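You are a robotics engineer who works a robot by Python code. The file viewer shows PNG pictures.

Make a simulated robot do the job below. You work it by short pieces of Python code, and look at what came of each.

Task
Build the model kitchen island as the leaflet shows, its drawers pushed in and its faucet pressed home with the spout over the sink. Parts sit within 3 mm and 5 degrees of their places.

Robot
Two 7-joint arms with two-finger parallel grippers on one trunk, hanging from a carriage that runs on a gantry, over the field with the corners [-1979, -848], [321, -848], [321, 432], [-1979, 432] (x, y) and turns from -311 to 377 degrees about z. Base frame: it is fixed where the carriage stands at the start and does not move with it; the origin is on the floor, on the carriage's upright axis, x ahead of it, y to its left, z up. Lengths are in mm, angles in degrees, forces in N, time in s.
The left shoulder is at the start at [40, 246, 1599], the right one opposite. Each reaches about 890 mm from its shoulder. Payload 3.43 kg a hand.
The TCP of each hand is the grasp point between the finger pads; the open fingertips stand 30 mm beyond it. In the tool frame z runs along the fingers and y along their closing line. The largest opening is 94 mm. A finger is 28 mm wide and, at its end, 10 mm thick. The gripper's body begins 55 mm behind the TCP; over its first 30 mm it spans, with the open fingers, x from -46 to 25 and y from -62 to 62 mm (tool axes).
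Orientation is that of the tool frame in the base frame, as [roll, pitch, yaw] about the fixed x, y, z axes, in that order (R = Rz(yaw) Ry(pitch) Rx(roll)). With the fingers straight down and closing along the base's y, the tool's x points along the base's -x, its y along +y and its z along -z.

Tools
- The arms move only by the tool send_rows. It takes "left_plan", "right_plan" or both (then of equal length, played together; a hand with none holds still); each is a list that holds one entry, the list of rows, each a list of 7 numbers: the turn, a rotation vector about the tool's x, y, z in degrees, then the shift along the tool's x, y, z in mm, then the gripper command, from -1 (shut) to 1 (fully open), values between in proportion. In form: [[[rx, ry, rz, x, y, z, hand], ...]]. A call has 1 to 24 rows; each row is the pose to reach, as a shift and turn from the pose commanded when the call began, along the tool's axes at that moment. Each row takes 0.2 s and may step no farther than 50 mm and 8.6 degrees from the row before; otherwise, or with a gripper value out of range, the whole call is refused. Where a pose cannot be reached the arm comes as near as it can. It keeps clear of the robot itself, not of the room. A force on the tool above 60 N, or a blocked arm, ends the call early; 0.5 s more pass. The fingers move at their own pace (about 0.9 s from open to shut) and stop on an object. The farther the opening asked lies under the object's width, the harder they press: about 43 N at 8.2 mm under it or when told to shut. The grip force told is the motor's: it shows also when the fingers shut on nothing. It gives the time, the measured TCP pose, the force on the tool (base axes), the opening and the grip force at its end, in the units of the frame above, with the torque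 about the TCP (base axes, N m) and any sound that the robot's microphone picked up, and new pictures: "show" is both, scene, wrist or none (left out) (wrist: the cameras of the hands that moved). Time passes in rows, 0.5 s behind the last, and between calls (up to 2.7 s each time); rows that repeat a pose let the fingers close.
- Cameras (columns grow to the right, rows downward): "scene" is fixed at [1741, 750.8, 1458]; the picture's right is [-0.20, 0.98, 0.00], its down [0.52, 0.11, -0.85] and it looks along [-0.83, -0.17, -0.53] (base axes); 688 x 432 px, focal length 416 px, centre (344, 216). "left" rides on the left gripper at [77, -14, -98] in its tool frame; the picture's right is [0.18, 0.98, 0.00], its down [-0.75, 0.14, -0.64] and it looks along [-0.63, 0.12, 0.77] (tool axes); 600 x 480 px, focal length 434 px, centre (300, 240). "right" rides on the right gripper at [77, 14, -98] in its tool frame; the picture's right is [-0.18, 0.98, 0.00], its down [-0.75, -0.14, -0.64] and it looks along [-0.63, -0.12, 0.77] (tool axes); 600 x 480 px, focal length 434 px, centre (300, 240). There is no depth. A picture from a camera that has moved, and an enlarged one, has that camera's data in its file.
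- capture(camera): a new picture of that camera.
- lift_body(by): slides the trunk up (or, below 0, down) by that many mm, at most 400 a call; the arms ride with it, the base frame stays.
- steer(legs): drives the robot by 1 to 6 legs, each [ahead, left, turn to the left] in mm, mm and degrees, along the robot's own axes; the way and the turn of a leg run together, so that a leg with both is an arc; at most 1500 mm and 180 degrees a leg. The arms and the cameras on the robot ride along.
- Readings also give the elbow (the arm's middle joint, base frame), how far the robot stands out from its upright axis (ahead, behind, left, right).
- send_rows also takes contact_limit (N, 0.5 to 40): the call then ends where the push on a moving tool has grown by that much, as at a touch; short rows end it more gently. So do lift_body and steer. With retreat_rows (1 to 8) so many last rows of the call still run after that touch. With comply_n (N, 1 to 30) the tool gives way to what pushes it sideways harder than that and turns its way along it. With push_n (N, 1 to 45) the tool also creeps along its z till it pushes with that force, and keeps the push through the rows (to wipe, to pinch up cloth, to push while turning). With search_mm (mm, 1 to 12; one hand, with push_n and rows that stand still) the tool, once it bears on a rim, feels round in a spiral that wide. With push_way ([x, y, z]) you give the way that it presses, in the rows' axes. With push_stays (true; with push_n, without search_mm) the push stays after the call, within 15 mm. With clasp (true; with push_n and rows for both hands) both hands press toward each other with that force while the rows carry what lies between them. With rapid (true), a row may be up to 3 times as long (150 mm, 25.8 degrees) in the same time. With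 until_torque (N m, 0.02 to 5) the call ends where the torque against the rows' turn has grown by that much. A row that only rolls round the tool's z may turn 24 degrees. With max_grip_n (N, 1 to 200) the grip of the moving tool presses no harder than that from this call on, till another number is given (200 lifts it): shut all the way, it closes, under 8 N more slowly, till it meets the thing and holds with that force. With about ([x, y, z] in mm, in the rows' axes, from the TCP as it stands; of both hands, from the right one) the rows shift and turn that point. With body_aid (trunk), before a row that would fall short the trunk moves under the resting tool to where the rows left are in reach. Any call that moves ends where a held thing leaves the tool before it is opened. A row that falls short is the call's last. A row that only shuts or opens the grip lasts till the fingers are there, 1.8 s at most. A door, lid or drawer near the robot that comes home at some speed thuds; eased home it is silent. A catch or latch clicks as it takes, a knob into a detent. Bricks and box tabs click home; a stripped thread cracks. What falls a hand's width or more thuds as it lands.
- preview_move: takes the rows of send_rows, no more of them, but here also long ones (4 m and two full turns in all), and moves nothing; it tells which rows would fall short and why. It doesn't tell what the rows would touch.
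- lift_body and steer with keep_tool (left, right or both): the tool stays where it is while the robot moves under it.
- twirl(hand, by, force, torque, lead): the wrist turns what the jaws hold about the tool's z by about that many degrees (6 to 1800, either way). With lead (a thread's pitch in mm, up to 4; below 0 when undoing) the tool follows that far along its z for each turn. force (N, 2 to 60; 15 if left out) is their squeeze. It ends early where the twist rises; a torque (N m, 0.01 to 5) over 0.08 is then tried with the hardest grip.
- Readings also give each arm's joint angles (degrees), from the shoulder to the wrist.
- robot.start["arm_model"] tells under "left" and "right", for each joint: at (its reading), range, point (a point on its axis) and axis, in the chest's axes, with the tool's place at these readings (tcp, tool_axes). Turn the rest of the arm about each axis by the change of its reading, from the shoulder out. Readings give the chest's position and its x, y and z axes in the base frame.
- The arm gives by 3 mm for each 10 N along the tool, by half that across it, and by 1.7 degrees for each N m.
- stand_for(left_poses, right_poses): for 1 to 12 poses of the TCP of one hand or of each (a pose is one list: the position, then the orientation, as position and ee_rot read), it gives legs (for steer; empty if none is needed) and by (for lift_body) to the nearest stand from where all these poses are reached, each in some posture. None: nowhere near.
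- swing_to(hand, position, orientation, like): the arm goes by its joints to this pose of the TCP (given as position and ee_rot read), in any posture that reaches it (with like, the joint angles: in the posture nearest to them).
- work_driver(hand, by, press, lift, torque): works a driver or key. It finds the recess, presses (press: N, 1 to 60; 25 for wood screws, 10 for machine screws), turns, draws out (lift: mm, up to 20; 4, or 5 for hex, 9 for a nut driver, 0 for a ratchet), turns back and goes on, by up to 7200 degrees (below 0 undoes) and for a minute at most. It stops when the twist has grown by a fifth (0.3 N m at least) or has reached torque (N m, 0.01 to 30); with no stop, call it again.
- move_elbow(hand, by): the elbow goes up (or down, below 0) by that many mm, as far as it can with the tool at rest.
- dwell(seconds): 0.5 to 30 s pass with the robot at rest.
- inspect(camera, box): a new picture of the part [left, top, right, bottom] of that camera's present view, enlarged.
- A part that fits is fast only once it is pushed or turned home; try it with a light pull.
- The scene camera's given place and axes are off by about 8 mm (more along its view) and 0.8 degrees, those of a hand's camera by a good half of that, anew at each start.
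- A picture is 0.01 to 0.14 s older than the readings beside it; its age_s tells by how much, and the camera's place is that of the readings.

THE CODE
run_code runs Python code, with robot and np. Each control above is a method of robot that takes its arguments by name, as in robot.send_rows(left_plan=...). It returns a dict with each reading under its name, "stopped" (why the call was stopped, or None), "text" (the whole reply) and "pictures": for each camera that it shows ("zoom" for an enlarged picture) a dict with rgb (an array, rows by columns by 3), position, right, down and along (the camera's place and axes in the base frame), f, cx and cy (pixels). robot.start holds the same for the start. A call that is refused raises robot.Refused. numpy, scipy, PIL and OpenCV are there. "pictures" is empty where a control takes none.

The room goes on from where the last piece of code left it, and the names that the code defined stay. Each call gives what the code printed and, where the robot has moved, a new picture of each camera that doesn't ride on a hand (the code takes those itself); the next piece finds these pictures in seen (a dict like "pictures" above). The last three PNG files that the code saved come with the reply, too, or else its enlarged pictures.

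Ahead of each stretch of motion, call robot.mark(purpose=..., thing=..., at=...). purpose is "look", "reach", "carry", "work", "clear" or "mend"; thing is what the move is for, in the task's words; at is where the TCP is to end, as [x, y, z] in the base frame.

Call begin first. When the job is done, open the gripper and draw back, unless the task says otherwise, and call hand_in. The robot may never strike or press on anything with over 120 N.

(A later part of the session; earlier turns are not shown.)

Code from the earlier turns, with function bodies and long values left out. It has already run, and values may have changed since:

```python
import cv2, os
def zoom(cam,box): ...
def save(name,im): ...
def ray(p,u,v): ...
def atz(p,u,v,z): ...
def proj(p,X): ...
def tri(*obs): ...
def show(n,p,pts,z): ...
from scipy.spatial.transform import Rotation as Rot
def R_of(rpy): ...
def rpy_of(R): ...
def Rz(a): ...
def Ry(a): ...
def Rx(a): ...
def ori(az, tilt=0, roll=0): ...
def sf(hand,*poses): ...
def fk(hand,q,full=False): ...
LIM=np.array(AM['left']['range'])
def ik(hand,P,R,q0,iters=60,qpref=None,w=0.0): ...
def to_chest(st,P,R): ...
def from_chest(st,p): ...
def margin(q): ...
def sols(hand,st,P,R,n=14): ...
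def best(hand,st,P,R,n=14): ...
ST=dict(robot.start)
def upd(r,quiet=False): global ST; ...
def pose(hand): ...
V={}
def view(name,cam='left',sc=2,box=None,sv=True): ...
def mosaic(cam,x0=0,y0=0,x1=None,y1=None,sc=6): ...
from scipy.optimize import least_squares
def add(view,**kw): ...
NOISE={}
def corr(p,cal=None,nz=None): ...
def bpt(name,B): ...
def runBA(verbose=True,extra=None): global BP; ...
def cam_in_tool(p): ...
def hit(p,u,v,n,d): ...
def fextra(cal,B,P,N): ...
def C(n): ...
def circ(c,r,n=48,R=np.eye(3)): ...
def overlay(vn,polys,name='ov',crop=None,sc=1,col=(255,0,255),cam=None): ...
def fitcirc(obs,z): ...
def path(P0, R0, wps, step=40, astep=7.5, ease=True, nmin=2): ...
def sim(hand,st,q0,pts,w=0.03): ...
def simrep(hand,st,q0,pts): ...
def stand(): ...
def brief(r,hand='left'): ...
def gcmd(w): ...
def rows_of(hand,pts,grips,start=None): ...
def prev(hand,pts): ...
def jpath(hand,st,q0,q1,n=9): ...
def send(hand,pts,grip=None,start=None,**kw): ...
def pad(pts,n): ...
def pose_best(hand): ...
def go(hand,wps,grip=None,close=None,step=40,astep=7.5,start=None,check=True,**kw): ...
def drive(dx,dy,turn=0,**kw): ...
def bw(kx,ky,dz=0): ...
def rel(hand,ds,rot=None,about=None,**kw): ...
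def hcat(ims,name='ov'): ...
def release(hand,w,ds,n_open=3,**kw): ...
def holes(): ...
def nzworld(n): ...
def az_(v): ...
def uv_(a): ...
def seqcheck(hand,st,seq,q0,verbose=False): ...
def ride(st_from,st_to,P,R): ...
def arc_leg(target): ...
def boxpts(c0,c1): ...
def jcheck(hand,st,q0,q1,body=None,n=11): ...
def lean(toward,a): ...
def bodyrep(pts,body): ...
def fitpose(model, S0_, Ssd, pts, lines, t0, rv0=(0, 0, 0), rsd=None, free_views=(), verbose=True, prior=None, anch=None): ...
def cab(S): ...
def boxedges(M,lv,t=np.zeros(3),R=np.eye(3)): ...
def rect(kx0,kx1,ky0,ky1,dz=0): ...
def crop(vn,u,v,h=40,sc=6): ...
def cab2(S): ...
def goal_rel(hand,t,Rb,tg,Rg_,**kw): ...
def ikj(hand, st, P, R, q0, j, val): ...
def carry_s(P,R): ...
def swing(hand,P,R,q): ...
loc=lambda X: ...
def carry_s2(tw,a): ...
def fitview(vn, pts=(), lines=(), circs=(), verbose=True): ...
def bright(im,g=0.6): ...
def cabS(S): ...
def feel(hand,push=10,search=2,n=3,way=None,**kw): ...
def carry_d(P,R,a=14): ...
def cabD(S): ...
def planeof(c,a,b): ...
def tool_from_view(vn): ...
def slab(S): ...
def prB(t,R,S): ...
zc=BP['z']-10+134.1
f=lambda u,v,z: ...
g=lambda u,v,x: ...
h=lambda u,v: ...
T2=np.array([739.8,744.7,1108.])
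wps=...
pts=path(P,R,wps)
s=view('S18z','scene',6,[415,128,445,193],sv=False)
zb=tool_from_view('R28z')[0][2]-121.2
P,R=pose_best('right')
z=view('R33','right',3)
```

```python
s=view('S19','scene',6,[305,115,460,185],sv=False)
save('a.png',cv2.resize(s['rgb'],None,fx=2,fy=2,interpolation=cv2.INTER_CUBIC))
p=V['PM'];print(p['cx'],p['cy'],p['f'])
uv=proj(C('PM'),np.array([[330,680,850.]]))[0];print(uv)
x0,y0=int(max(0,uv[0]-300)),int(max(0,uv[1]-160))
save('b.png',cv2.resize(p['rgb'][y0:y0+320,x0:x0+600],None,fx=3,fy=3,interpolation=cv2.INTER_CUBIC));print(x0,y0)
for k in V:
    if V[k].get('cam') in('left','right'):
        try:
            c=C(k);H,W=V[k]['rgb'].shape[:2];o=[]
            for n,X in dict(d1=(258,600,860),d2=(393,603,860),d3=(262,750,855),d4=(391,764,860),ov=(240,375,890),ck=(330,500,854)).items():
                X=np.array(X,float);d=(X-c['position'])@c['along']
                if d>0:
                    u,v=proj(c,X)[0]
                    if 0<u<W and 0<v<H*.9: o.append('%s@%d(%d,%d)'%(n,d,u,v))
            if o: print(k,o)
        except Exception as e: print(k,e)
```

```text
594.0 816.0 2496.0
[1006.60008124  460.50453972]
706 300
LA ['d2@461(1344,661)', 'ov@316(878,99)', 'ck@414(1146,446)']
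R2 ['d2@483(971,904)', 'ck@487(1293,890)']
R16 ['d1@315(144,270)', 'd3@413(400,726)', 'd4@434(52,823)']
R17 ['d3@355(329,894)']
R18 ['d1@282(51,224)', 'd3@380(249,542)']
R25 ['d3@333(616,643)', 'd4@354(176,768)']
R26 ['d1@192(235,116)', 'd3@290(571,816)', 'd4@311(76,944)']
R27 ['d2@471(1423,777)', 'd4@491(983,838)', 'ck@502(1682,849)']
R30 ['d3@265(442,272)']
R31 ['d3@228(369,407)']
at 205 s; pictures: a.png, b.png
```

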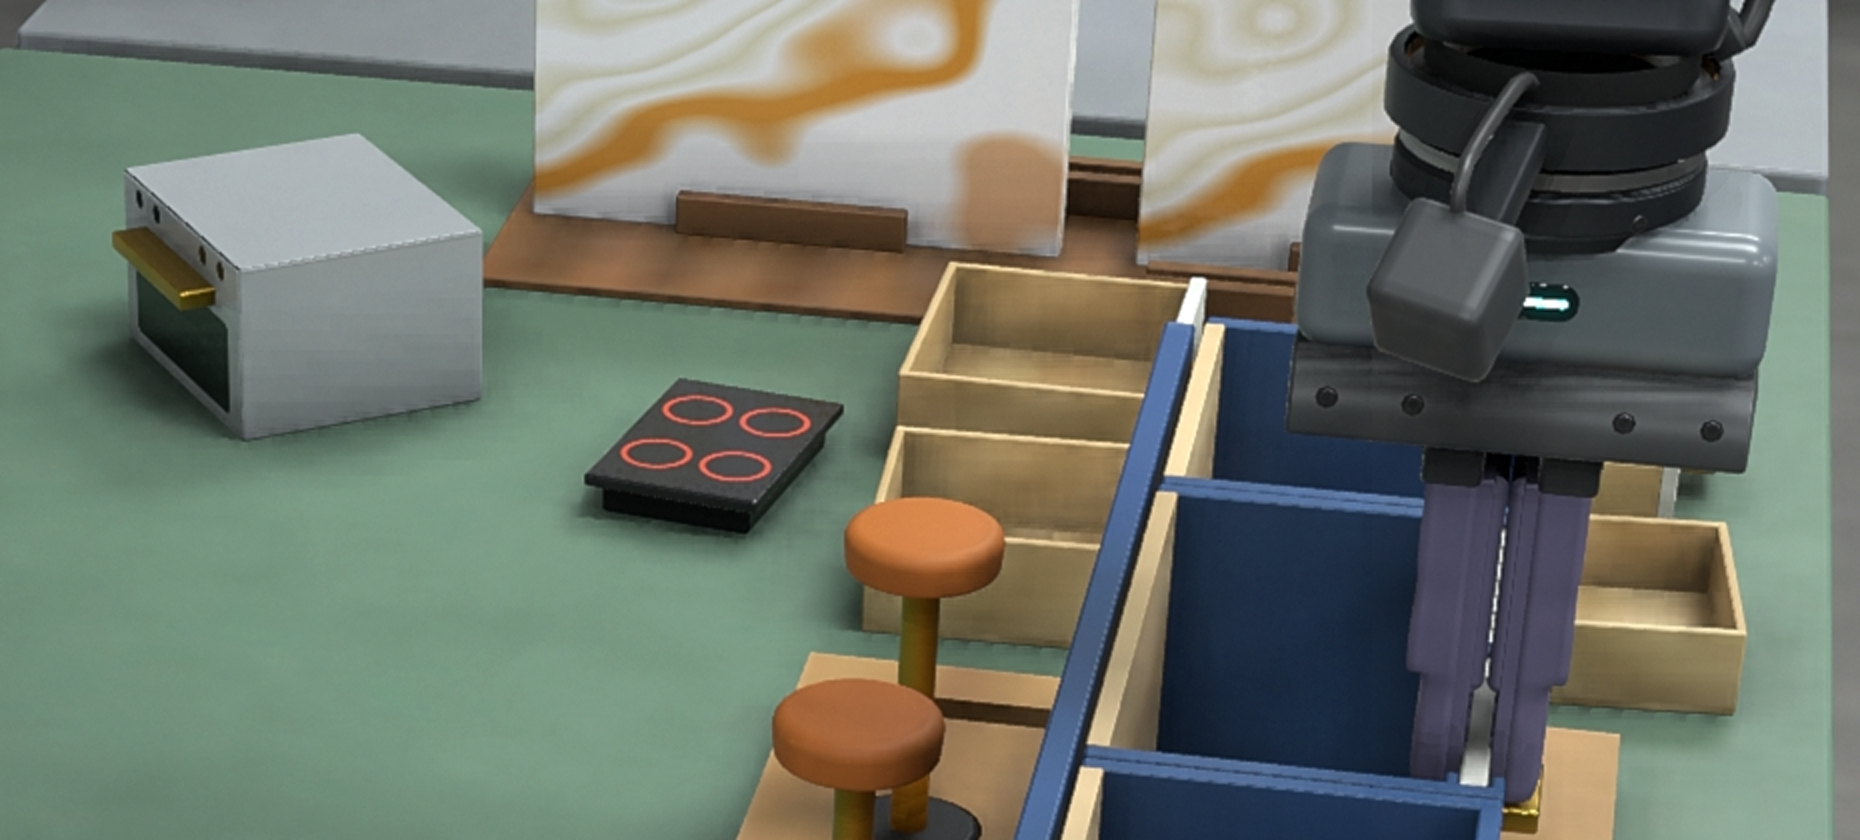

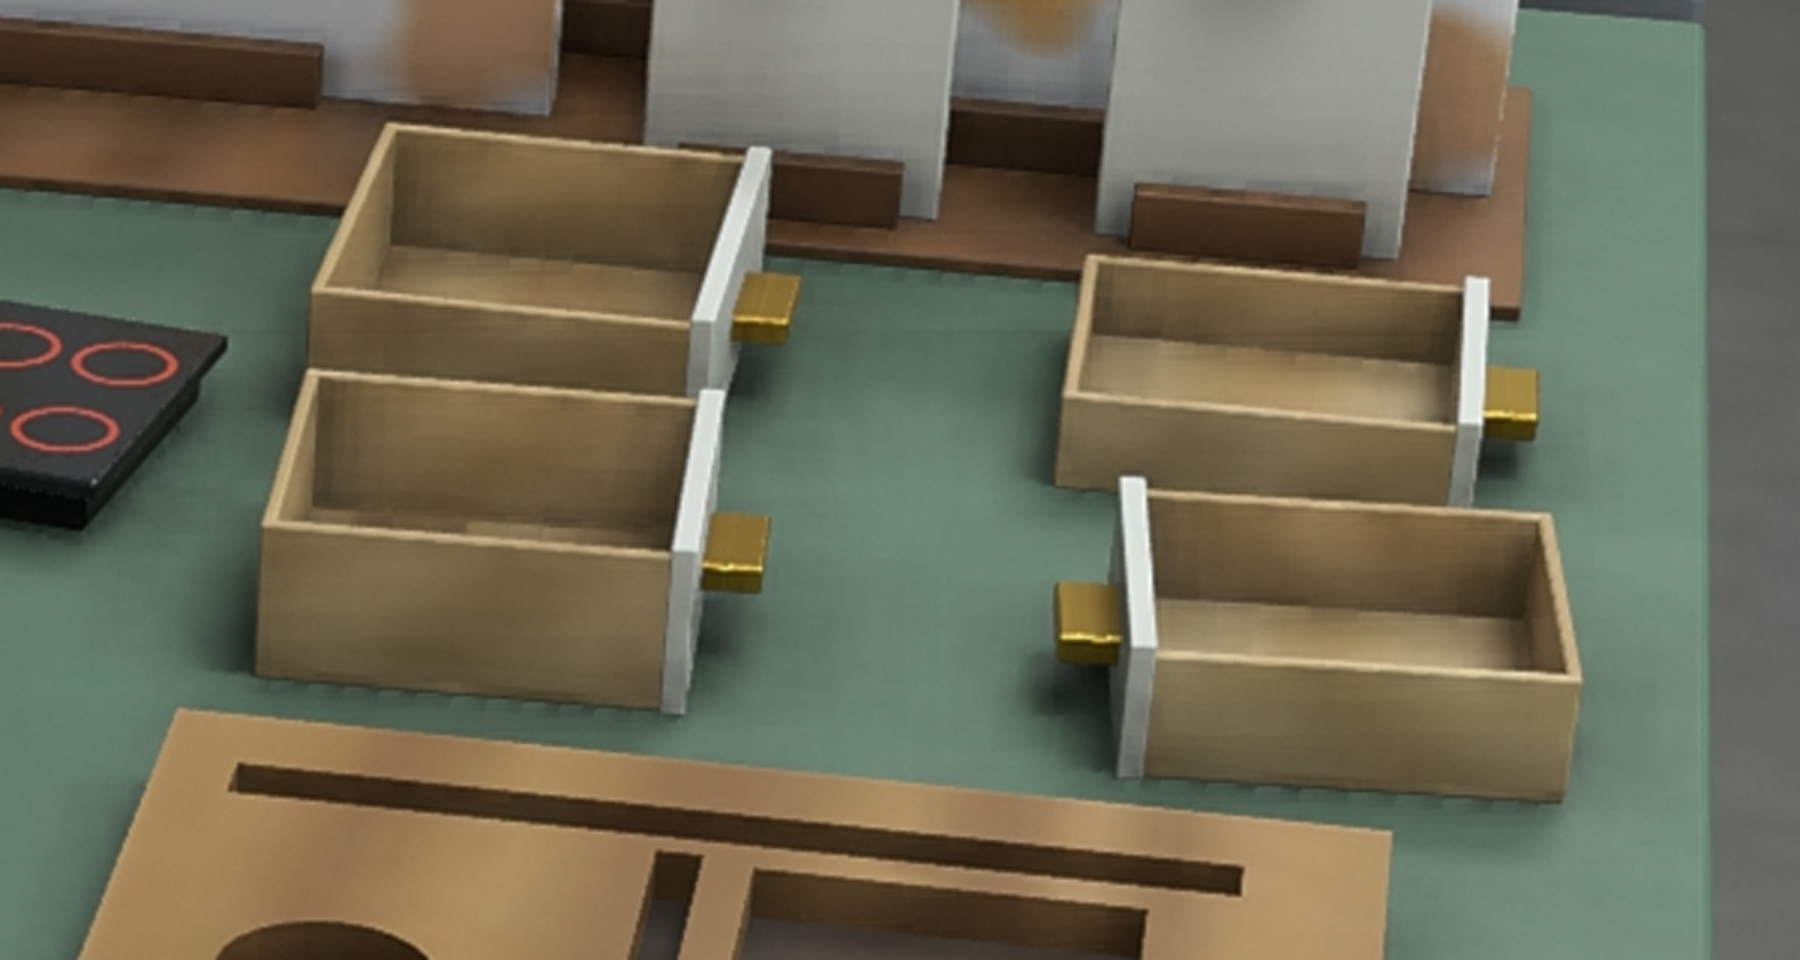

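```python
def drw(S):
    M={}
    for sx,a in((1,'p'),(-1,'m')):
        M['RT'+a]=[sx*S['wb'],-S['L'],S['Hb']];M['RB'+a]=[sx*S['wb'],-S['L'],0]
        M['ST'+a]=[sx*S['wb'],-S['tf'],S['Hb']];M['SB'+a]=[sx*S['wb'],-S['tf'],0]
        M['FT'+a]=[sx*S['wf'],0,S['Hf']];M['FB'+a]=[sx*S['wf'],0,0]
        M['BT'+a]=[sx*S['wf'],-S['tf'],S['Hf']];M['BB'+a]=[sx*S['wf'],-S['tf'],0]
        M['HT'+a]=[sx*S['hw'],S['hl'],S['hz']+S['ht']/2];M['HB'+a]=[sx*S['hw'],S['hl'],S['hz']-S['ht']/2]
        M['GT'+a]=[sx*S['hw'],0,S['hz']+S['ht']/2];M['GB'+a]=[sx*S['hw'],0,S['hz']-S['ht']/2]
    return M
def drw_edges(S,t,R):
    M=drw(S);g=lambda *ns:[t+R@np.array(M[n],float) for n in ns]
    return [g('STp','RTp','RTm','STm'),g('SBp','RBp','RBm','SBm'),g('RTp','RBp'),g('RTm','RBm'),g('FTp','FTm','BTm','BTp','FTp'),g('FTp','FBp','FBm','FTm'),g('GTp','HTp','HTm','GTm','GTp'),g('HTp','HBp','HBm','HTm')]
pm=lambda d:[('PM',k,706+u/3,300+v/3) for k,(u,v) in d.items()]
vv=lambda vn,d:[(vn,k,u,v) for k,(u,v) in d.items()]
DO={}
DO['d3']=pm(dict(RTm=(1087,254),RTp=(1063,395),RBp=(1055,485),BTm=(1466,277),FTm=(1488,278),BTp=(1461,422),FTp=(1484,423),HTm=(1539,369),HTp=(1538,418),HBp=(1535,440)))+\
 vv('R31',dict(RTm=(473,140),RTp=(12,240),RBm=(503,101),RBp=(78,193),FTm=(651,600),BTm=(646,577),FTp=(269,666),BTp=(257,646),BBm=(663,519),HTp=(434,664),HTm=(551,644)))+\
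 vv('R30',dict(RTm=(534,20),RTp=(139,107),RBp=(186,77),FTm=(675,441),BTm=(671,421),FTp=(339,502),BTp=(329,483),BBm=(683,377),HTp=(480,507),HTm=(584,489)))
DO['d2']=pm(dict(RTm=(309,369),RTp=(264,522),RBp=(255,674),BTm=(703,390),FTm=(725,391),BTp=(672,549),FTp=(699,551),BBp=(660,712),FBp=(685,714),HTm=(771,516),HTp=(765,570),HBp=(762,593),GTm=(713,513),GTp=(704,566)))+\
 vv('R25',dict(FTm=(12,358),FBm=(92,292),BBm=(80,274)))+vv('R27',dict(RTp=(1563,703),RBp=(1529,646)))
DO['d4']=pm(dict(RTp=(1551,514),RTm=(1581,680),RBm=(1562,802),FTp=(1120,477),BTp=(1145,478),FTm=(1130,645),BTm=(1158,647),FBm=(1117,775),BBm=(1143,777),HTp=(1056,582),HTm=(1055,638),HBm=(1058,661)))+\
 vv('R25',dict(BTp=(208,665),FTp=(199,652),FBp=(241,591),BBp=(250,601),RTp=(372,876),RTm=(143,923),RBp=(399,810),HTm=(10,636),HTp=(96,613),GTp=(120,648),GTm=(40,670)))
DO['d1']=pm(dict(RTm=(386,122),RTp=(313,288),BTm=(748,146),FTm=(771,148),BTp=(692,319),FTp=(715,321),HTm=(803,275),HTp=(790,320),HBp=(787,344)))+\
 vv('R26',dict(FTm=(610,349),BTm=(601,318),FTp=(32,447),BTp=(15,417),BBm=(636,245),HTp=(304,436),HTm=(441,414)))+vv('R25',dict(FTm=(665,197),BTm=(659,171),FTp=(181,287),BTp=(170,262),HTp=(403,286),HTm=(519,265)))
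S0d=dict(wb=37,wf=38.5,L=85,Hb=28,Hf=30,tf=4.6,hw=13.5,hl=12,hz=18,ht=5.5)
Sd=dict(wb=15,wf=15,L=5,Hb=10,Hf=10,tf=1,hw=3,hl=2,hz=10,ht=1)
DR={}
for k,t0,yaw in(('d3',(262,793,839.8),0),('d2',(393,645,839.8),0),('d4',(391,722,839.8),180),('d1',(258,640,839.8),0)):
    print(k)
    DR[k]=fitpose(drw,S0d,Sd,DO[k],[],np.array(t0),(0,0,yaw-.01),rsd=(.05,.05,20) if yaw==0 else (.1,.1,20),prior=lambda t,R,S:[(t[2]-839.8)/.4])
```

```text
d3
rms 3.5 [('R31RTm', np.float64(-2.9)), ('R31RTm', np.float64(-3.5)), ('R31RTp', np.float64(-3.6)), ('R31RBm', np.float64(-2.6)), ('R31RBp', np.float64(-3.7)), ('R31FTm', np.float64(-3.2)), ('R31BTm', np.float64(-4.4)), ('R31FTp', np.float64(-3.4)), ('R31FTp', np.float64(-5.0)), ('R31BTp', np.float64(-3.6)), ('R31BTp', np.float64(-4.2)), ('R31BBm', np.float64(-4.0)), ('R31BBm', np.float64(-6.2)), ('R31HTp', np.float64(-4.0)), ('R31HTp', np.float64(-3.3)), ('R31HTm', np.float64(-3.3)), ('R31HTm', np.float64(-2.7)), ('R30RTm', np.float64(6.6)), ('R30RTm', np.float64(6.8)), ('R30RTp', np.float64(7.4)), ('R30RTp', np.float64(4.5)), ('R30RBp', np.float64(7.2)), ('R30RBp', np.float64(4.8)), ('R30FTm', np.float64(5.2)), ('R30FTm', np.float64(5.9)), ('R30BTm', np.float64(2.8)), ('R30BTm', np.float64(6.3)), ('R30FTp', np.float64(3.7)), ('R30FTp', np.float64(3.1)), ('R30BTp', np.float64(4.0)), ('R30BTp', np.float64(3.7)), ('R30BBm', np.float64(4.1)), ('R30BBm', np.float64(3.8)), ('R30HTp', np.float64(4.3)), ('R30HTp', np.float64(4.3)), ('R30HTm', np.float64(4.4)), ('R30HTm', np.float64(4.7))]
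t [263.12 793.1  839.87] +- [0.17 0.3  0.31] rv [ 0.    0.   -0.15] +- [0.05 0.05 0.12] {'wb': 38.25, 'wf': 39.17, 'L': 83.17, 'Hb': 20.7, 'Hf': 22.64, 'tf': 4.73, 'hw': 12.63, 'hl': 11.7, 'hz': 11.51, 'ht': 5.35} {}
d2
rms 0.6 []
t [389.76 646.46 840.26] +- [0.5  0.2  0.36] rv [-0.01 -0.    1.78] +- [0.05 0.05 0.26] {'wb': 38.82, 'wf': 38.93, 'L': 83.69, 'Hb': 32.02, 'Hf': 34.29, 'tf': 4.51, 'hw': 12.8, 'hl': 11.74, 'hz': 17.25, 'ht': 5.14} {}
d4
rms 1.1 [('PMHTm', np.float64(2.5)), ('R25FBp', np.float64(-2.7)), ('R25GTp', np.float64(3.9))]
t [397.81 727.54 840.1 ] +- [0.24 0.21 0.29] rv [0.0000e+00 2.0000e-02 1.8485e+02] +- [0.1  0.1  0.19] {'wb': 38.06, 'wf': 39.42, 'L': 83.23, 'Hb': 25.91, 'Hf': 27.53, 'tf': 4.38, 'hw': 12.57, 'hl': 11.49, 'hz': 13.8, 'ht': 5.53} {}
d1
rms 1.5 [('R26BTm', np.float64(3.2)), ('R26BTp', np.float64(4.7)), ('R25FTm', np.float64(-2.7)), ('R25BTm', np.float64(-2.7)), ('R25FTp', np.float64(-3.6))]
t [260.84 639.37 839.89] +- [0.15 0.16 0.36] rv [ 0.    0.   -1.08] +- [0.05 0.05 0.13] {'wb': 48.06, 'wf': 49.32, 'L': 83.74, 'Hb': 31.11, 'Hf': 32.63, 'tf': 4.77, 'hw': 12.62, 'hl': 11.77, 'hz': 16.52, 'ht': 5.15} {}
at 205 s; pictures: none, as the robot has not moved
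```

```python
DS={'d3':dict(wb=38.1,wf=39.1,L=83.3,Hb=20.8,Hf=22.7,tf=4.6,hw=12.65,hl=11.7,hz=11.4,ht=5.3)}
DS['d4']=dict(DS['d3'],Hb=25.9,Hf=27.6,hz=13.8);DS['d2']=dict(DS['d3'],Hb=32.2,Hf=34.3,hz=17.15);DS['d1']=dict(DS['d3'],wb=48.1,wf=49.1,Hb=31.0,Hf=32.7,hz=16.35)
AL=dict(d2=18,d4=14,d3=10,d1=18)
def dgrasp(k,t,R,gap=1.5,h0=-3.2):
    a=AL[k];Rt=ori(90,-a);corner=np.array([0,gap,DS[k]['hz']+h0])
    p=corner-Rt@np.array([14,0,30.4]);return t+R@p,R@Rt
BAY=dict(d2=np.array([821.6,750.3,875.8]),d4=np.array([821.6,750.3,915.4]),d3=np.array([821.6,750.3,948.4]),d1=np.array([570.7,750.3,876.]))
print(ori(90,-18).round(2))
for k in DS: print(k,dgrasp(k,*DR[k][:2])[0].round(1),dgrasp(k,BAY[k],np.eye(3))[0].round(1))
def dseq(k):
    G=dgrasp(k,*DR[k][:2]);F=dgrasp(k,BAY[k],np.eye(3));up=np.array([0,0,60.]);o=np.array([0,92,0.])
    mid=(np.array([470,880,975.]),F[1])
    s=[(G[0]+up,G[1]),G,(G[0]+up,G[1])]
    if k=='d4': s+=[(np.array([390,760,975.]),ori(180,-AL[k]))]
    return s+[mid,(F[0]+o,F[1]),F,(F[0]+[0,30,40],F[1])]
P,R=pose('right');q0=np.array(ST['right_joint angles'])
for st in ([179.3,308.8,1581,84.8],[321,432,1580,85],[321,432,1580,100],[300,432,1580,115],[250,432,1580,100],[321,432,1500,100],[321,432,1500,115]):
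    print(st)
    for k in('d2','d4','d3'):
        F=dgrasp(k,BAY[k],np.eye(3));print('  ',k,best('right',st,F[0]+[0,92,0],F[1],8),best('right',st,*dgrasp(k,*DR[k][:2]),8))
```

```text
[[-0.   -1.   -0.  ]
 [-0.95  0.   -0.31]
 [ 0.31  0.   -0.95]]
d3 [263.2 813.7 875.6] [821.6 770.9 984.1]
d4 [399.7 705.2 876.8] [821.6 772.7 952.1]
d2 [389.  670.7 878.8] [821.6 774.5 914.3]
d1 [261.3 663.6 877.6] [570.7 774.5 913.7]
[179.3, 308.8, 1581, 84.8]
   d2 None (22, [35, 7, -54, 25, -62, -41, 79], [462, 533, 1313])
   d4 None (15, [57, 19, -132, 66, -19, -21, -50], [542, 579, 1383])
   d3 None None
[321, 432, 1580, 85]
   d2 None (23, [38, 6, -99, 55, -61, -22, 130], [590, 653, 1308])
   d4 (17, [37, 22, -1, 19, -37, -68, 13], [716, 653, 1349]) (43, [30, 20, -100, 77, -19, -51, -75], [672, 600, 1292])
   d3 (36, [26, 21, 11, 42, -48, -77, 21], [713, 604, 1313]) None
[321, 432, 1580, 100]
   d2 (24, [26, 19, 34, 26, 28, -72, -54], [655, 696, 1310]) (26, [-8, 3, -18, 73, -40, -77, 65], [571, 496, 1241])
   d4 (34, [53, 49, -113, 43, -49, 19, 103], [758, 740, 1424]) (54, [14, 31, -83, 85, -6, -55, -86], [687, 616, 1283])
   d3 (28, [9, 22, 39, 57, -56, -83, 22], [689, 609, 1281]) (15, [29, -8, -43, 26, -39, -53, 83], [458, 682, 1301])
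[300, 432, 1580, 115]
   d2 (33, [12, 23, 56, 35, 29, -74, -62], [617, 710, 1289]) (18, [-24, -5, 1, 85, -8, -78, 28], [524, 460, 1259])
   d4 (27, [10, 64, -53, 45, -57, 6, 87], [752, 741, 1415]) (53, [-5, 38, -66, 91, 8, -54, -95], [679, 639, 1295])
   d3 (26, [0, 13, 61, 70, 12, -89, -49], [591, 631, 1256]) (26, [7, 3, -17, 58, -32, -68, 71], [482, 641, 1248])
[250, 432, 1580, 100]
   d2 None (23, [-17, 0, -6, 81, -18, -80, 31], [497, 443, 1247])
   d4 (11, [46, 39, -125, 13, -44, 43, 100], [643, 734, 1373]) (55, [6, 39, -75, 89, -3, -50, -95], [666, 586, 1301])
   d3 (35, [12, 31, 37, 43, -49, -76, 11], [661, 630, 1312]) (26, [20, 3, -37, 44, -45, -59, 83], [459, 654, 1271])
[321, 432, 1500, 100]
   d2 (21, [13, 21, 39, 55, -42, -94, 8], [677, 629, 1203]) (21, [-20, -2, -17, 95, -1, -93, 26], [551, 426, 1172])
   d4 (24, [70, 61, -123, 66, -53, 15, 109], [807, 730, 1421]) (42, [28, 37, -93, 102, -28, -63, -58], [709, 676, 1243])
   d3 (22, [58, 71, -96, 74, -62, 2, 103], [841, 684, 1422]) (10, [61, -1, -119, 56, -54, -1, 162], [472, 790, 1320])
[321, 432, 1500, 115]
   d2 (19, [-1, 16, 52, 68, 16, -96, -45], [627, 635, 1181]) (18, [-28, -5, -11, 101, 28, -90, 4], [550, 440, 1187])
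   d4 (32, [56, 82, -115, 75, -44, 14, 112], [805, 762, 1447]) (37, [17, 46, -88, 107, -13, -65, -61], [699, 735, 1255])
   d3 (35, [58, 90, -112, 84, -45, 8, 111], [826, 733, 1474]) (20, [2, -3, -8, 75, -40, -85, 74], [490, 603, 1163])
at 205 s; pictures: none, as the robot has not moved
```

```python
print(LIM.T)
import itertools,time
t0=time.time()
res=[]
for x,z,h in itertools.product((321,280),(1580,1530,1480),(100,110,120,130)):
    st=[x,430,z,h]
    seq=[(P+[0,0,60],R)]+dseq('d2')+dseq('d4')+dseq('d3')
    # start posture: follow the drive with the tool riding along
    p,r=to_chest(stand(),P+[0,0,60],R)
    try:
        s0=(from_chest(st,p),Rz(h-stand()[3])@R)
        o=seqcheck('right',st,[s0]+seq[1:],q0)
        print(st,o)
    except Exception as e: print(st,e)
print(time.time()-t0)
```

```text
[[ -66.  -23. -147.    2.  -84. -115. -172.]
 [ 170.  147.  147.  144.   84.  115.  172.]]
[321, 430, 1580, 100] (np.float64(243.3), 0, 1244, [70, 52, -110, 58, -52, 7, 5])
[321, 430, 1580, 110] (np.float64(216.5), 0, 1263, [70, 52, -110, 58, -52, 7, 5])
[321, 430, 1580, 120] (np.float64(214.4), 0, 1266, [70, 52, -110, 58, -52, 7, 5])
[321, 430, 1580, 130] (np.float64(205.4), 0, 1264, [70, 52, -110, 58, -52, 7, 5])
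[321, 430, 1530, 100] (np.float64(208.2), 0, 1205, [70, 52, -110, 58, -52, 7, 5])
[321, 430, 1530, 110] (np.float64(202.6), 0, 1213, [70, 52, -110, 58, -52, 7, 5])
[321, 430, 1530, 120] (np.float64(195.4), 0, 1214, [70, 52, -110, 58, -52, 7, 5])
[321, 430, 1530, 130] (np.float64(184.5), 0, 1214, [70, 52, -110, 58, -52, 7, 5])
[321, 430, 1480, 100] (np.float64(202.5), 0, 1154, [70, 52, -110, 58, -52, 7, 5])
[321, 430, 1480, 110] (np.float64(190.7), 0, 1168, [70, 52, -110, 58, -52, 7, 5])
[321, 430, 1480, 120] (np.float64(646.5), 0, 1205, [70, 52, -110, 58, -52, 7, 5])
[321, 430, 1480, 130] (np.float64(719.6), 0, 1186, [70, 52, -110, 58, -52, 7, 5])
[280, 430, 1580, 100] (np.float64(202.8), 0, 1268, [70, 52, -110, 58, -52, 7, 5])
[280, 430, 1580, 110] (np.float64(328.6), 0, 1246, [70, 52, -110, 58, -52, 7, 5])
[280, 430, 1580, 120] (np.float64(196.9), 0, 1264, [70, 52, -110, 58, -52, 7, 5])
[280, 430, 1580, 130] (np.float64(188.9), 0, 1262, [70, 52, -110, 58, -52, 7, 5])
[280, 430, 1530, 100] (np.float64(334.1), 0, 1195, [70, 52, -110, 58, -52, 7, 5])
[280, 430, 1530, 110] (np.float64(189.2), 0, 1212, [70, 52, -110, 58, -52, 7, 5])
[280, 430, 1530, 120] (np.float64(179.8), 0, 1216, [70, 52, -110, 58, -52, 7, 5])
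[280, 430, 1530, 130] (np.float64(168.9), 0, 1212, [70, 52, -110, 58, -52, 7, 5])
[280, 430, 1480, 100] (np.float64(184.2), 0, 1154, [70, 52, -110, 58, -52, 7, 5])
[280, 430, 1480, 110] (np.float64(175.6), 0, 1162, [70, 52, -110, 58, -52, 7, 5])
[280, 430, 1480, 120] (np.float64(749.3), 0, 1186, [70, 52, -110, 58, -52, 7, 5])
[280, 430, 1480, 130] (np.float64(611.9), 0, 1206, [70, 52, -110, 58, -52, 7, 5])
34.904521226882935
at 205 s; pictures: none, as the robot has not moved
```

```python
def ikm(hand,p,r,q0,wq=0.004):
    # IK with a soft push away from limits and from the wrist singularity, near q0
    mid=LIM.mean(1);hr=(LIM[:,1]-LIM[:,0])/2
    def f(x):
        a,b=fk(hand,x)[:2];m=hr-np.abs(x-mid)
        return np.r_[a-p,200*Rot.from_matrix(b@r.T).as_rotvec(),0.02*np.maximum(0,35-m),wq*(x-q0),0.01*max(0,25-abs(abs(x[5])-90))]
    s=least_squares(f,np.clip(q0,LIM[:,0]+.01,LIM[:,1]-.01),bounds=(LIM[:,0],LIM[:,1]),max_nfev=25);return s.x,np.linalg.norm(s.fun[:6])
def seq2(hand,st,seq,q0,verbose=False,step=130,astep=35):
    P,R=seq[0];q,e=ikm(hand,*to_chest(st,P,R),np.array(q0,float));mm=margin(q);me=e;ez=2000
    for P2,R2 in seq[1:]:
        for p,r in path(P,R,[(P2,R2)],step=step,astep=astep,ease=False,nmin=1):
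            q,e=ikm(hand,*to_chest(st,p,r),q);el=from_chest(st,fk(hand,q,True)[2][3]);mm=min(mm,margin(q));me=max(me,e);ez=min(ez,el[2])
        P,R=P2,R2
        if verbose: print('   ',np.round(P2),q.round().astype(int),round(margin(q)),round(e,1),el.round())
    return round(float(me),1),round(mm),round(ez),q.round().astype(int).tolist()
t0=time.time()
st=[321,430,1540,110]
p,r=to_chest(stand(),P+[0,0,60],R);s0=(from_chest(st,p),Rz(st[3]-stand()[3])@R)
print(seq2('right',st,[s0]+dseq('d2')+dseq('d4')+dseq('d3'),q0,True),time.time()-t0)
```

```text
    [389. 671. 939.] [ 36  37 -91  98 -65 -28 160] 12 0.0 [ 649.  774. 1308.]
    [389. 671. 879.] [ 29  33 -86  85 -59 -29 148] 24 0.0 [ 636.  746. 1278.]
    [389. 671. 939.] [ 35  37 -89  98 -66 -29 160] 12 0.0 [ 651.  770. 1304.]
    [470. 880. 975.] [ 56  44 -95  78 -67  -3 142] 17 0.0 [ 664.  830. 1390.]
    [822. 867. 914.] [  47   59 -112   48  -46   23  107] 35 0.0 [ 751.  775. 1395.]
    [822. 775. 914.] [  42   71 -112   70  -38   12  113] 35 0.0 [ 803.  736. 1430.]
    [822. 805. 954.] [  48   75 -110   73  -45   12  111] 37 0.0 [ 812.  736. 1454.]
    [400. 705. 937.] [-37 -14 -12 109  37 -53 161] 9 0.0 [ 516.  359. 1261.]
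    [400. 705. 877.] [-33 -19  -3  96  26 -44 164] 4 0.0 [ 487.  372. 1256.]
    [400. 705. 937.] [-37 -14 -12 109  37 -53 161] 9 0.0 [ 518.  359. 1260.]
    [390. 760. 975.] [-11 -23   6 103  84 -68 172] 0 107.8 [ 427.  479. 1227.]
    [470. 880. 975.] [ 87  -2 147 100  51 -10 172] 0 115.9 [ 427.  870. 1493.]
    [822. 865. 952.] [ 76  33 147  73  38  12 172] 0 26.1 [ 636.  864. 1447.]
    [822. 773. 952.] [ 72  32 147  82  40   5 172] 0 1.7 [ 635.  858. 1428.]
    [822. 803. 992.] [ 80  32 144  85  39   9 170] 2 0.0 [ 633.  871. 1469.]
    [263. 814. 936.] [ 74 -21 147  97  65 -37 172] 0 190.3 [ 336.  801. 1428.]
    [263. 814. 876.] [ 67 -18 147  86  60 -36 172] 0 202.8 [ 355.  796. 1390.]
    [263. 814. 936.] [ 74 -21 147  97  65 -37 172] 0 190.3 [ 336.  801. 1428.]
    [470. 880. 975.] [ 86  -3 147 101  51 -15 172] 0 111.3 [ 426.  869. 1491.]
    [822. 863. 984.] [ 81  35 147  77  36  12 172] 0 3.6 [ 643.  869. 1474.]
    [822. 771. 984.] [ 79  34 144  90  39   0 166] 3 0.0 [ 639.  867. 1461.]
    [ 822.  801. 1024.] [ 87  33 140  93  40   5 165] 7 0.0 [ 633.  876. 1501.]
(202.8, 0, 1227, [87, 33, 140, 93, 40, 5, 165]) 3.042048454284668
at 205 s; pictures: none, as the robot has not moved
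```

```python
AL=dict(d2=20,d4=14,d3=10,d1=20)
def dgrasp(k,t,R,gap=1.5,h0=-3.0):
    Rt=ori(270,AL[k]);corner=np.array([0,gap,DS[k]['hz']+h0])
    p=corner-Rt@np.array([-14,0,30.4]);return t+R@p,R@Rt
def dseq(k):
    G=dgrasp(k,*DR[k][:2]);F=dgrasp(k,BAY[k],np.eye(3));up=np.array([0,0,60.]);o=np.array([0,92,0.])
    mid=(np.array([470,880,975.]),F[1])
    s=[(G[0]+up,G[1]),G,(G[0]+up,G[1])]
    if k=='d4': s=[(np.array([480,800,1040.]),ori(180,5))]+s+[(np.array([390,760,975.]),ori(180,AL[k]))]
    return s+[mid,(F[0]+o,F[1]),F,(F[0]+[0,30,40],F[1])]
for st in ([321,430,1580,100],[321,430,1580,115],[321,430,1530,100],[321,430,1530,110],[321,430,1530,125],[280,430,1500,115]):
    p,r=to_chest(stand(),P+[0,0,60],R);s0=(from_chest(st,p),Rz(st[3]-stand()[3])@R)
    print(st,seq2('right',st,[s0]+dseq('d2')+dseq('d4')+dseq('d3')+dseq('d1'),q0,st==[321,430,1530,110]))
```

```text
[321, 430, 1580, 100] (0.7, 0, 1297, [59, 40, -115, 74, -55, 2, -44])
[321, 430, 1580, 115] (0.0, 28, 1303, [50, 58, -111, 86, -46, -1, -40])
[321, 430, 1530, 100] (0.0, 20, 1270, [65, 45, -117, 85, -58, 2, -40])
    [389. 672. 938.] [  55   34 -115  101  -53  -17  -10] 31 0.0 [ 614.  829. 1348.]
    [389. 672. 878.] [  47   30 -112   88  -49  -16  -18] 35 0.0 [ 601.  806. 1312.]
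    [389. 672. 938.] [  55   34 -114  101  -53  -17  -10] 31 0.0 [ 615.  829. 1347.]
    [470. 880. 975.] [  70   42 -117   81  -58    8  -30] 26 0.0 [ 645.  857. 1423.]
    [822. 867. 914.] [  48   59 -113   46  -50   25  -74] 34 0.0 [ 748.  779. 1387.]
    [822. 775. 914.] [  44   71 -112   70  -41   13  -68] 35 0.0 [ 802.  738. 1424.]
    [822. 805. 954.] [  50   75 -111   72  -49   13  -70] 35 0.0 [ 810.  739. 1446.]
    [ 480.  800. 1040.] [  58   64 -101  120  -55  -29   66] 24 0.0 [ 763.  789. 1433.]
    [400. 705. 937.] [ 23  45 -88 111 -30 -67 130] 33 0.0 [ 708.  725. 1291.]
    [400. 705. 877.] [ 26  40 -97  99 -16 -61 124] 45 0.0 [ 683.  728. 1278.]
    [400. 705. 937.] [ 25  45 -90 111 -30 -67 132] 33 0.0 [ 706.  729. 1292.]
    [390. 760. 975.] [  51   51 -105  112  -36  -33   61] 32 0.0 [ 709.  802. 1375.]
    [470. 880. 975.] [  69   45 -116   87  -55    0  -28] 29 0.0 [ 661.  851. 1424.]
    [822. 865. 952.] [  54   72 -112   66  -46   14  -71] 35 0.0 [ 797.  754. 1441.]
    [822. 773. 952.] [  47   82 -112   84  -38    6  -67] 35 0.0 [ 833.  711. 1469.]
    [822. 803. 992.] [  53   85 -109   85  -47    6  -69] 37 0.0 [ 840.  704. 1487.]
    [263. 814. 936.] [  61   15 -110   73  -58   -9  -12] 26 0.0 [ 499.  843. 1358.]
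    [263. 814. 876.] [  55   10 -113   59  -52   -6  -19] 32 0.0 [ 473.  817. 1327.]
    [263. 814. 936.] [  64   14 -115   74  -55   -7   -9] 29 0.0 [ 491.  848. 1370.]
    [470. 880. 975.] [  68   46 -115   90  -54   -6  -27] 30 0.0 [ 671.  847. 1424.]
    [822. 863. 984.] [  58   80 -112   77  -46    9  -70] 35 0.0 [ 823.  730. 1472.]
    [822. 771. 984.] [  50   89 -112   92  -37    1  -68] 35 0.0 [ 850.  685. 1499.]
    [ 822.  801. 1024.] [  55   92 -107   94  -47    2  -70] 37 0.0 [ 855.  675. 1513.]
    [261. 664. 937.] [  55   15 -111   87  -57  -12    0] 27 0.0 [ 501.  824. 1329.]
    [261. 664. 877.] [  50   11 -113   74  -52  -10   -8] 32 0.0 [ 486.  798. 1301.]
    [261. 664. 937.] [  58   14 -115   88  -54  -10    3] 30 0.0 [ 493.  830. 1339.]
    [470. 880. 975.] [  70   42 -117   81  -58    8  -30] 26 0.0 [ 645.  857. 1423.]
    [571. 867. 913.] [  59   48 -114   72  -53    8  -44] 31 0.0 [ 686.  825. 1390.]
    [571. 775. 913.] [  53   56 -112   89  -49   -4  -39] 35 0.0 [ 729.  797. 1390.]
    [571. 805. 953.] [  60   58 -114   93  -54   -1  -38] 30 0.0 [ 736.  806. 1418.]
[321, 430, 1530, 110] (0.0, 24, 1278, [60, 58, -114, 93, -54, -1, -38])
[321, 430, 1530, 125] (0.0, 16, 1290, [48, 75, -110, 101, -43, -3, -36])
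[280, 430, 1500, 115] (0.0, 15, 1287, [60, 72, -113, 100, -53, -2, -41])
at 205 s; pictures: none, as the robot has not moved
```

```python
robot.mark(purpose='clear',thing='door',at=[739.5,750,1055])
r=release('right',20,[[0,0,28],[0,5,58]])
view('R34','right',3)
G=dgrasp('d2',*DR['d2'][:2])
robot.mark(purpose='reach',thing='drawer',at=G[0].round(1).tolist())
leg=arc_leg([317,427,115]);print(leg)
r=brief(robot.steer(legs=[leg]),'right')
```

```text
stop None t 206.3 right [741.2, 747.7, 1055.8] [-180.0, -0.4, 0.0] F [0.5, -0.4, -0.3] T [0.02, 0.01, -0.02] w 19.9 0.1 q [70, 52, -110, 57, -53, 7, 5] el [695.1, 519.9, 1490.1] st [179.3, 308.7, 1581.1, 84.8]
  >> ["right joints allow a turn about the tool's z of: [190.0, -190.0]"]
[93.92820558403407, -157.81855102306795, 30.1866478905835]
stop None t 208.4 right [578.9, 1091.2, 1056.4] [180.0, -0.4, 30.3] F [0.1, -0.1, -1.3] T [0.01, -0.01, 0.02] w 19.9 0.0 q [70, 51, -110, 56, -53, 8, 5] el [655.5, 869.1, 1488.5] st [316.7, 427.2, 1582.0, 115.1]
at 208 s; pictures: scene, R34.png
```

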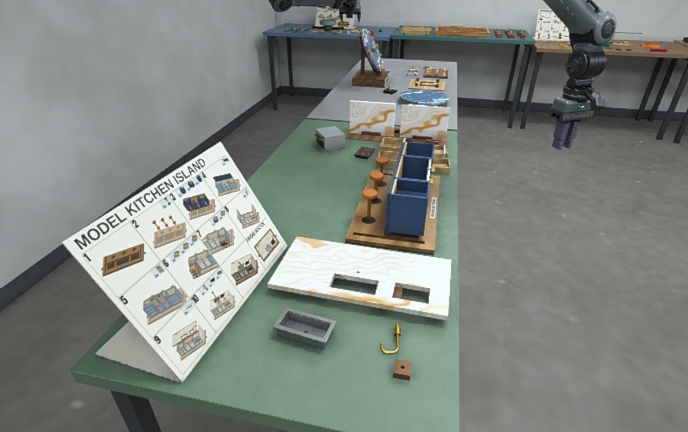

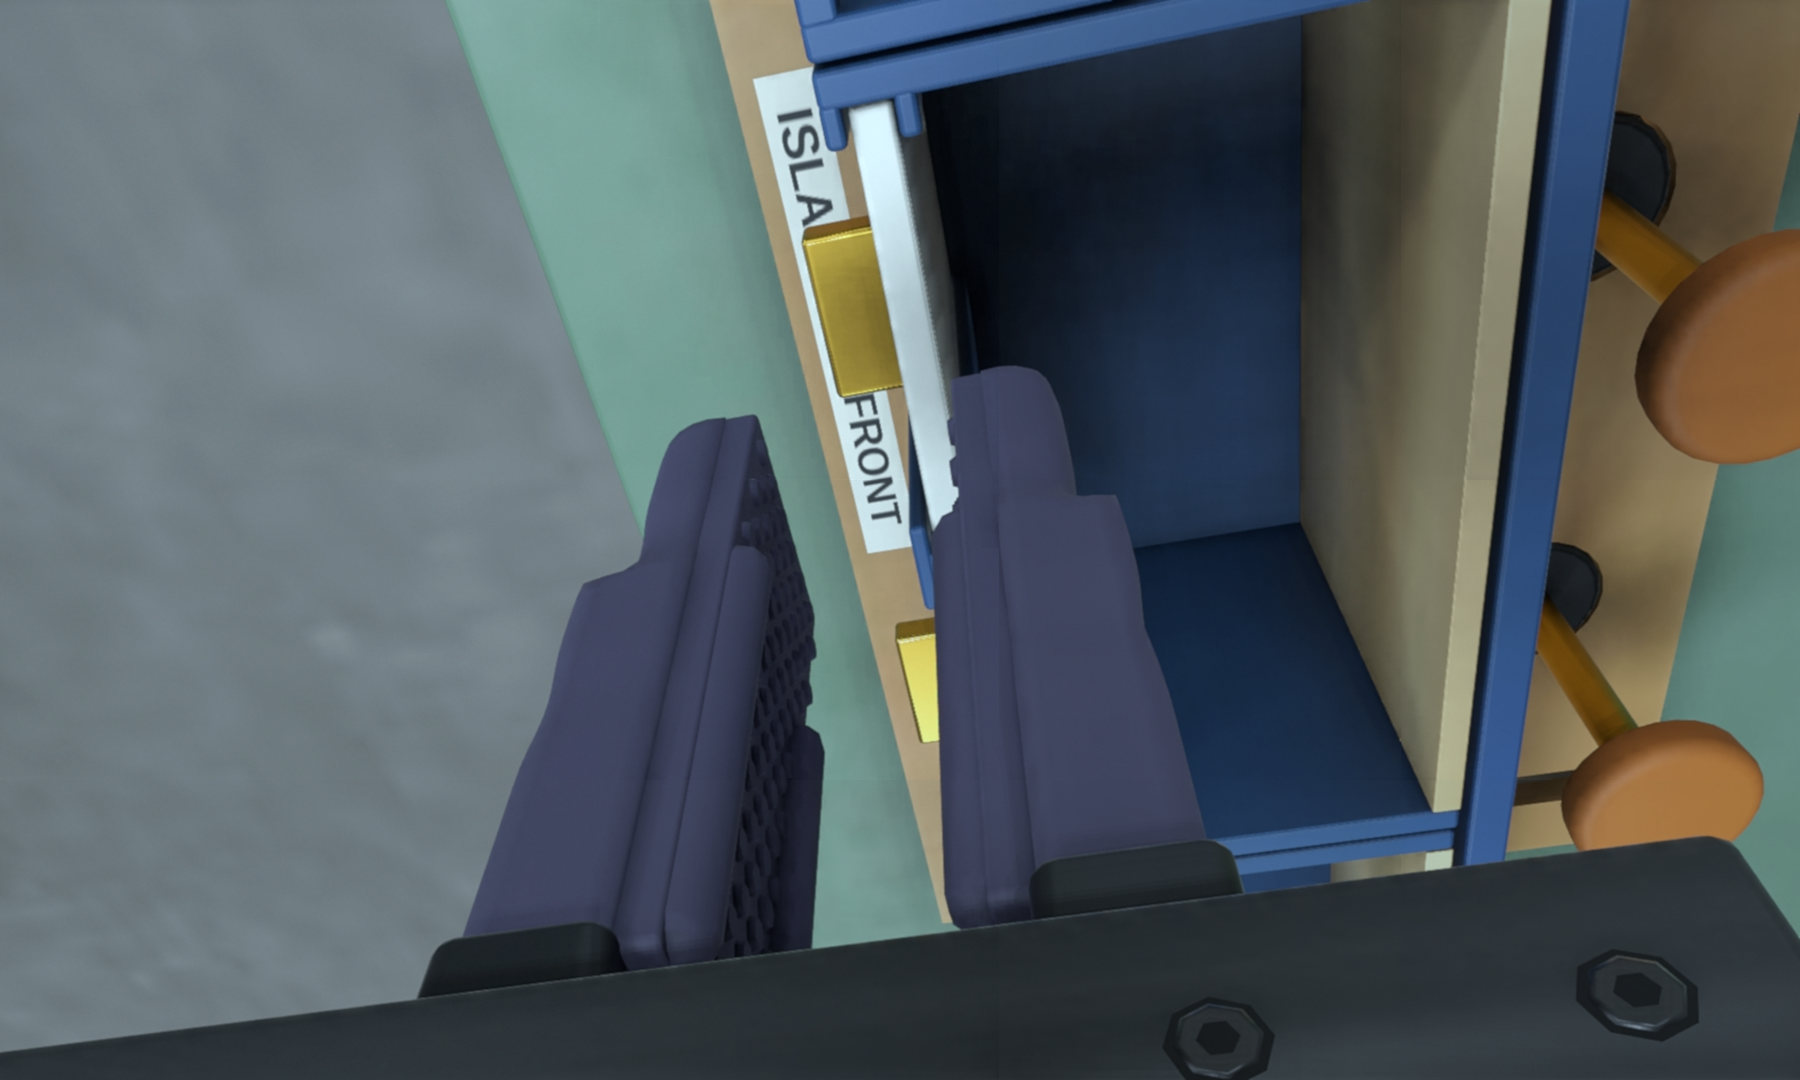

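```python
G=dgrasp('d2',*DR['d2'][:2]);P,R=pose_best('right')
wps=[(np.array([420,800,985.]),ori(262,17)),(G[0]+[0,8,52],G[1])]
r=go('right',wps,grip=gcmd(44))
view('R35','right',3)
overlay('R35',drw_edges(DS['d2'],*DR['d2'][:2])+drw_edges(DS['d4'],*DR['d4'][:2])+drw_edges(DS['d1'],*DR['d1'][:2]),'R35');
```

```text
stop None t 211.6 right [388.0, 680.6, 930.0] [179.8, 20.1, 91.5] F [-0.3, -0.1, -0.8] T [-0.03, -0.02, -0.01] w 43.8 0.2 q [51, 33, -120, 91, -43, -13, -14] el [576.2, 837.0, 1382.2] st [316.9, 427.4, 1581.6, 115.2]
  >> ["right joints allow a turn about the tool's z of: [210.0, -170.0]"]
at 212 s; pictures: scene, R35.png
```

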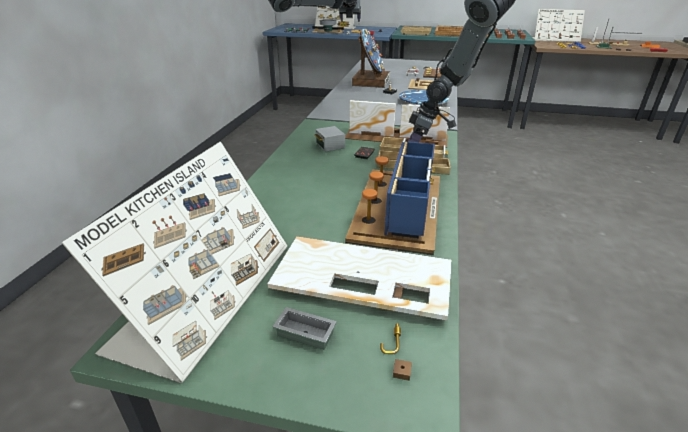

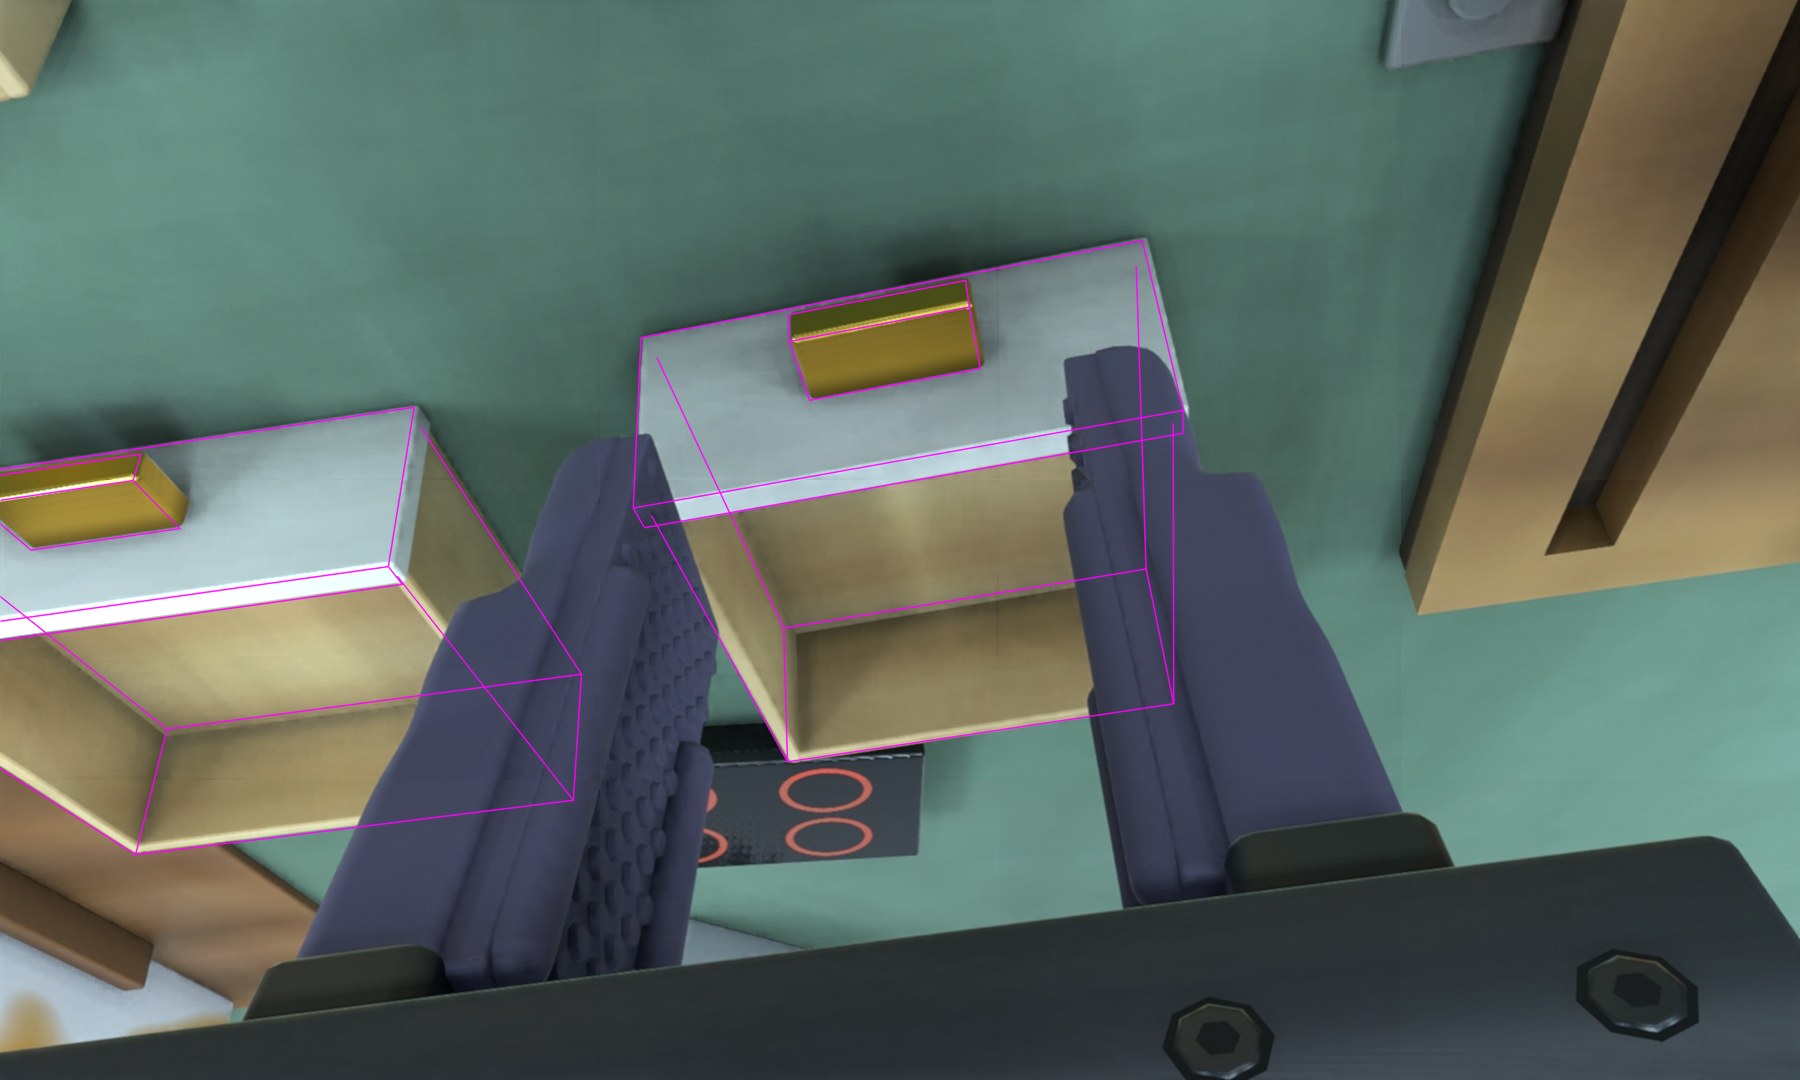

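```python
tv,Rv=tool_from_view('R35');P,R=pose_best('right');print(tv,P)
G=dgrasp('d2',DR['d2'][0]*[1,1,0]+[0.3,-0.2,839.8],DR['d2'][1])
s=(tv,Rot.from_matrix([Rv,R]).mean().as_matrix())
r=go('right',[(G[0]+[0,2,14],G[1]),G],start=s,step=25,close=-1)
view('R36','right',3);print(G[0],pose_best('right')[0],tool_from_view('R36')[0])
overlay('R36',drw_edges(DS['d2'],*DR['d2'][:2])+drw_edges(DS['d1'],*DR['d1'][:2]),'R36');
```

```text
[388.36119113 679.60415896 929.97992935] [388.18059556 680.10207948 929.98996468]
stop None t 213.5 right [388.7, 671.6, 878.8] [-179.6, 19.9, 92.2] F [0.2, 1.1, 0.8] T [-0.01, 0.07, 0.0] w 24.9 42.8 q [46, 29, -120, 80, -38, -11, -18] el [559.0, 818.2, 1351.5] st [317.0, 427.4, 1581.6, 115.2]
  >> ["right joints allow a turn about the tool's z of: [340.0, -170.0]"]
[389.27867132 671.30405656 877.72602588] [389.46191127 672.05834688 878.3783999 ] [390.22382255 672.51669375 877.95679981]
at 214 s; pictures: scene, R36.png
```

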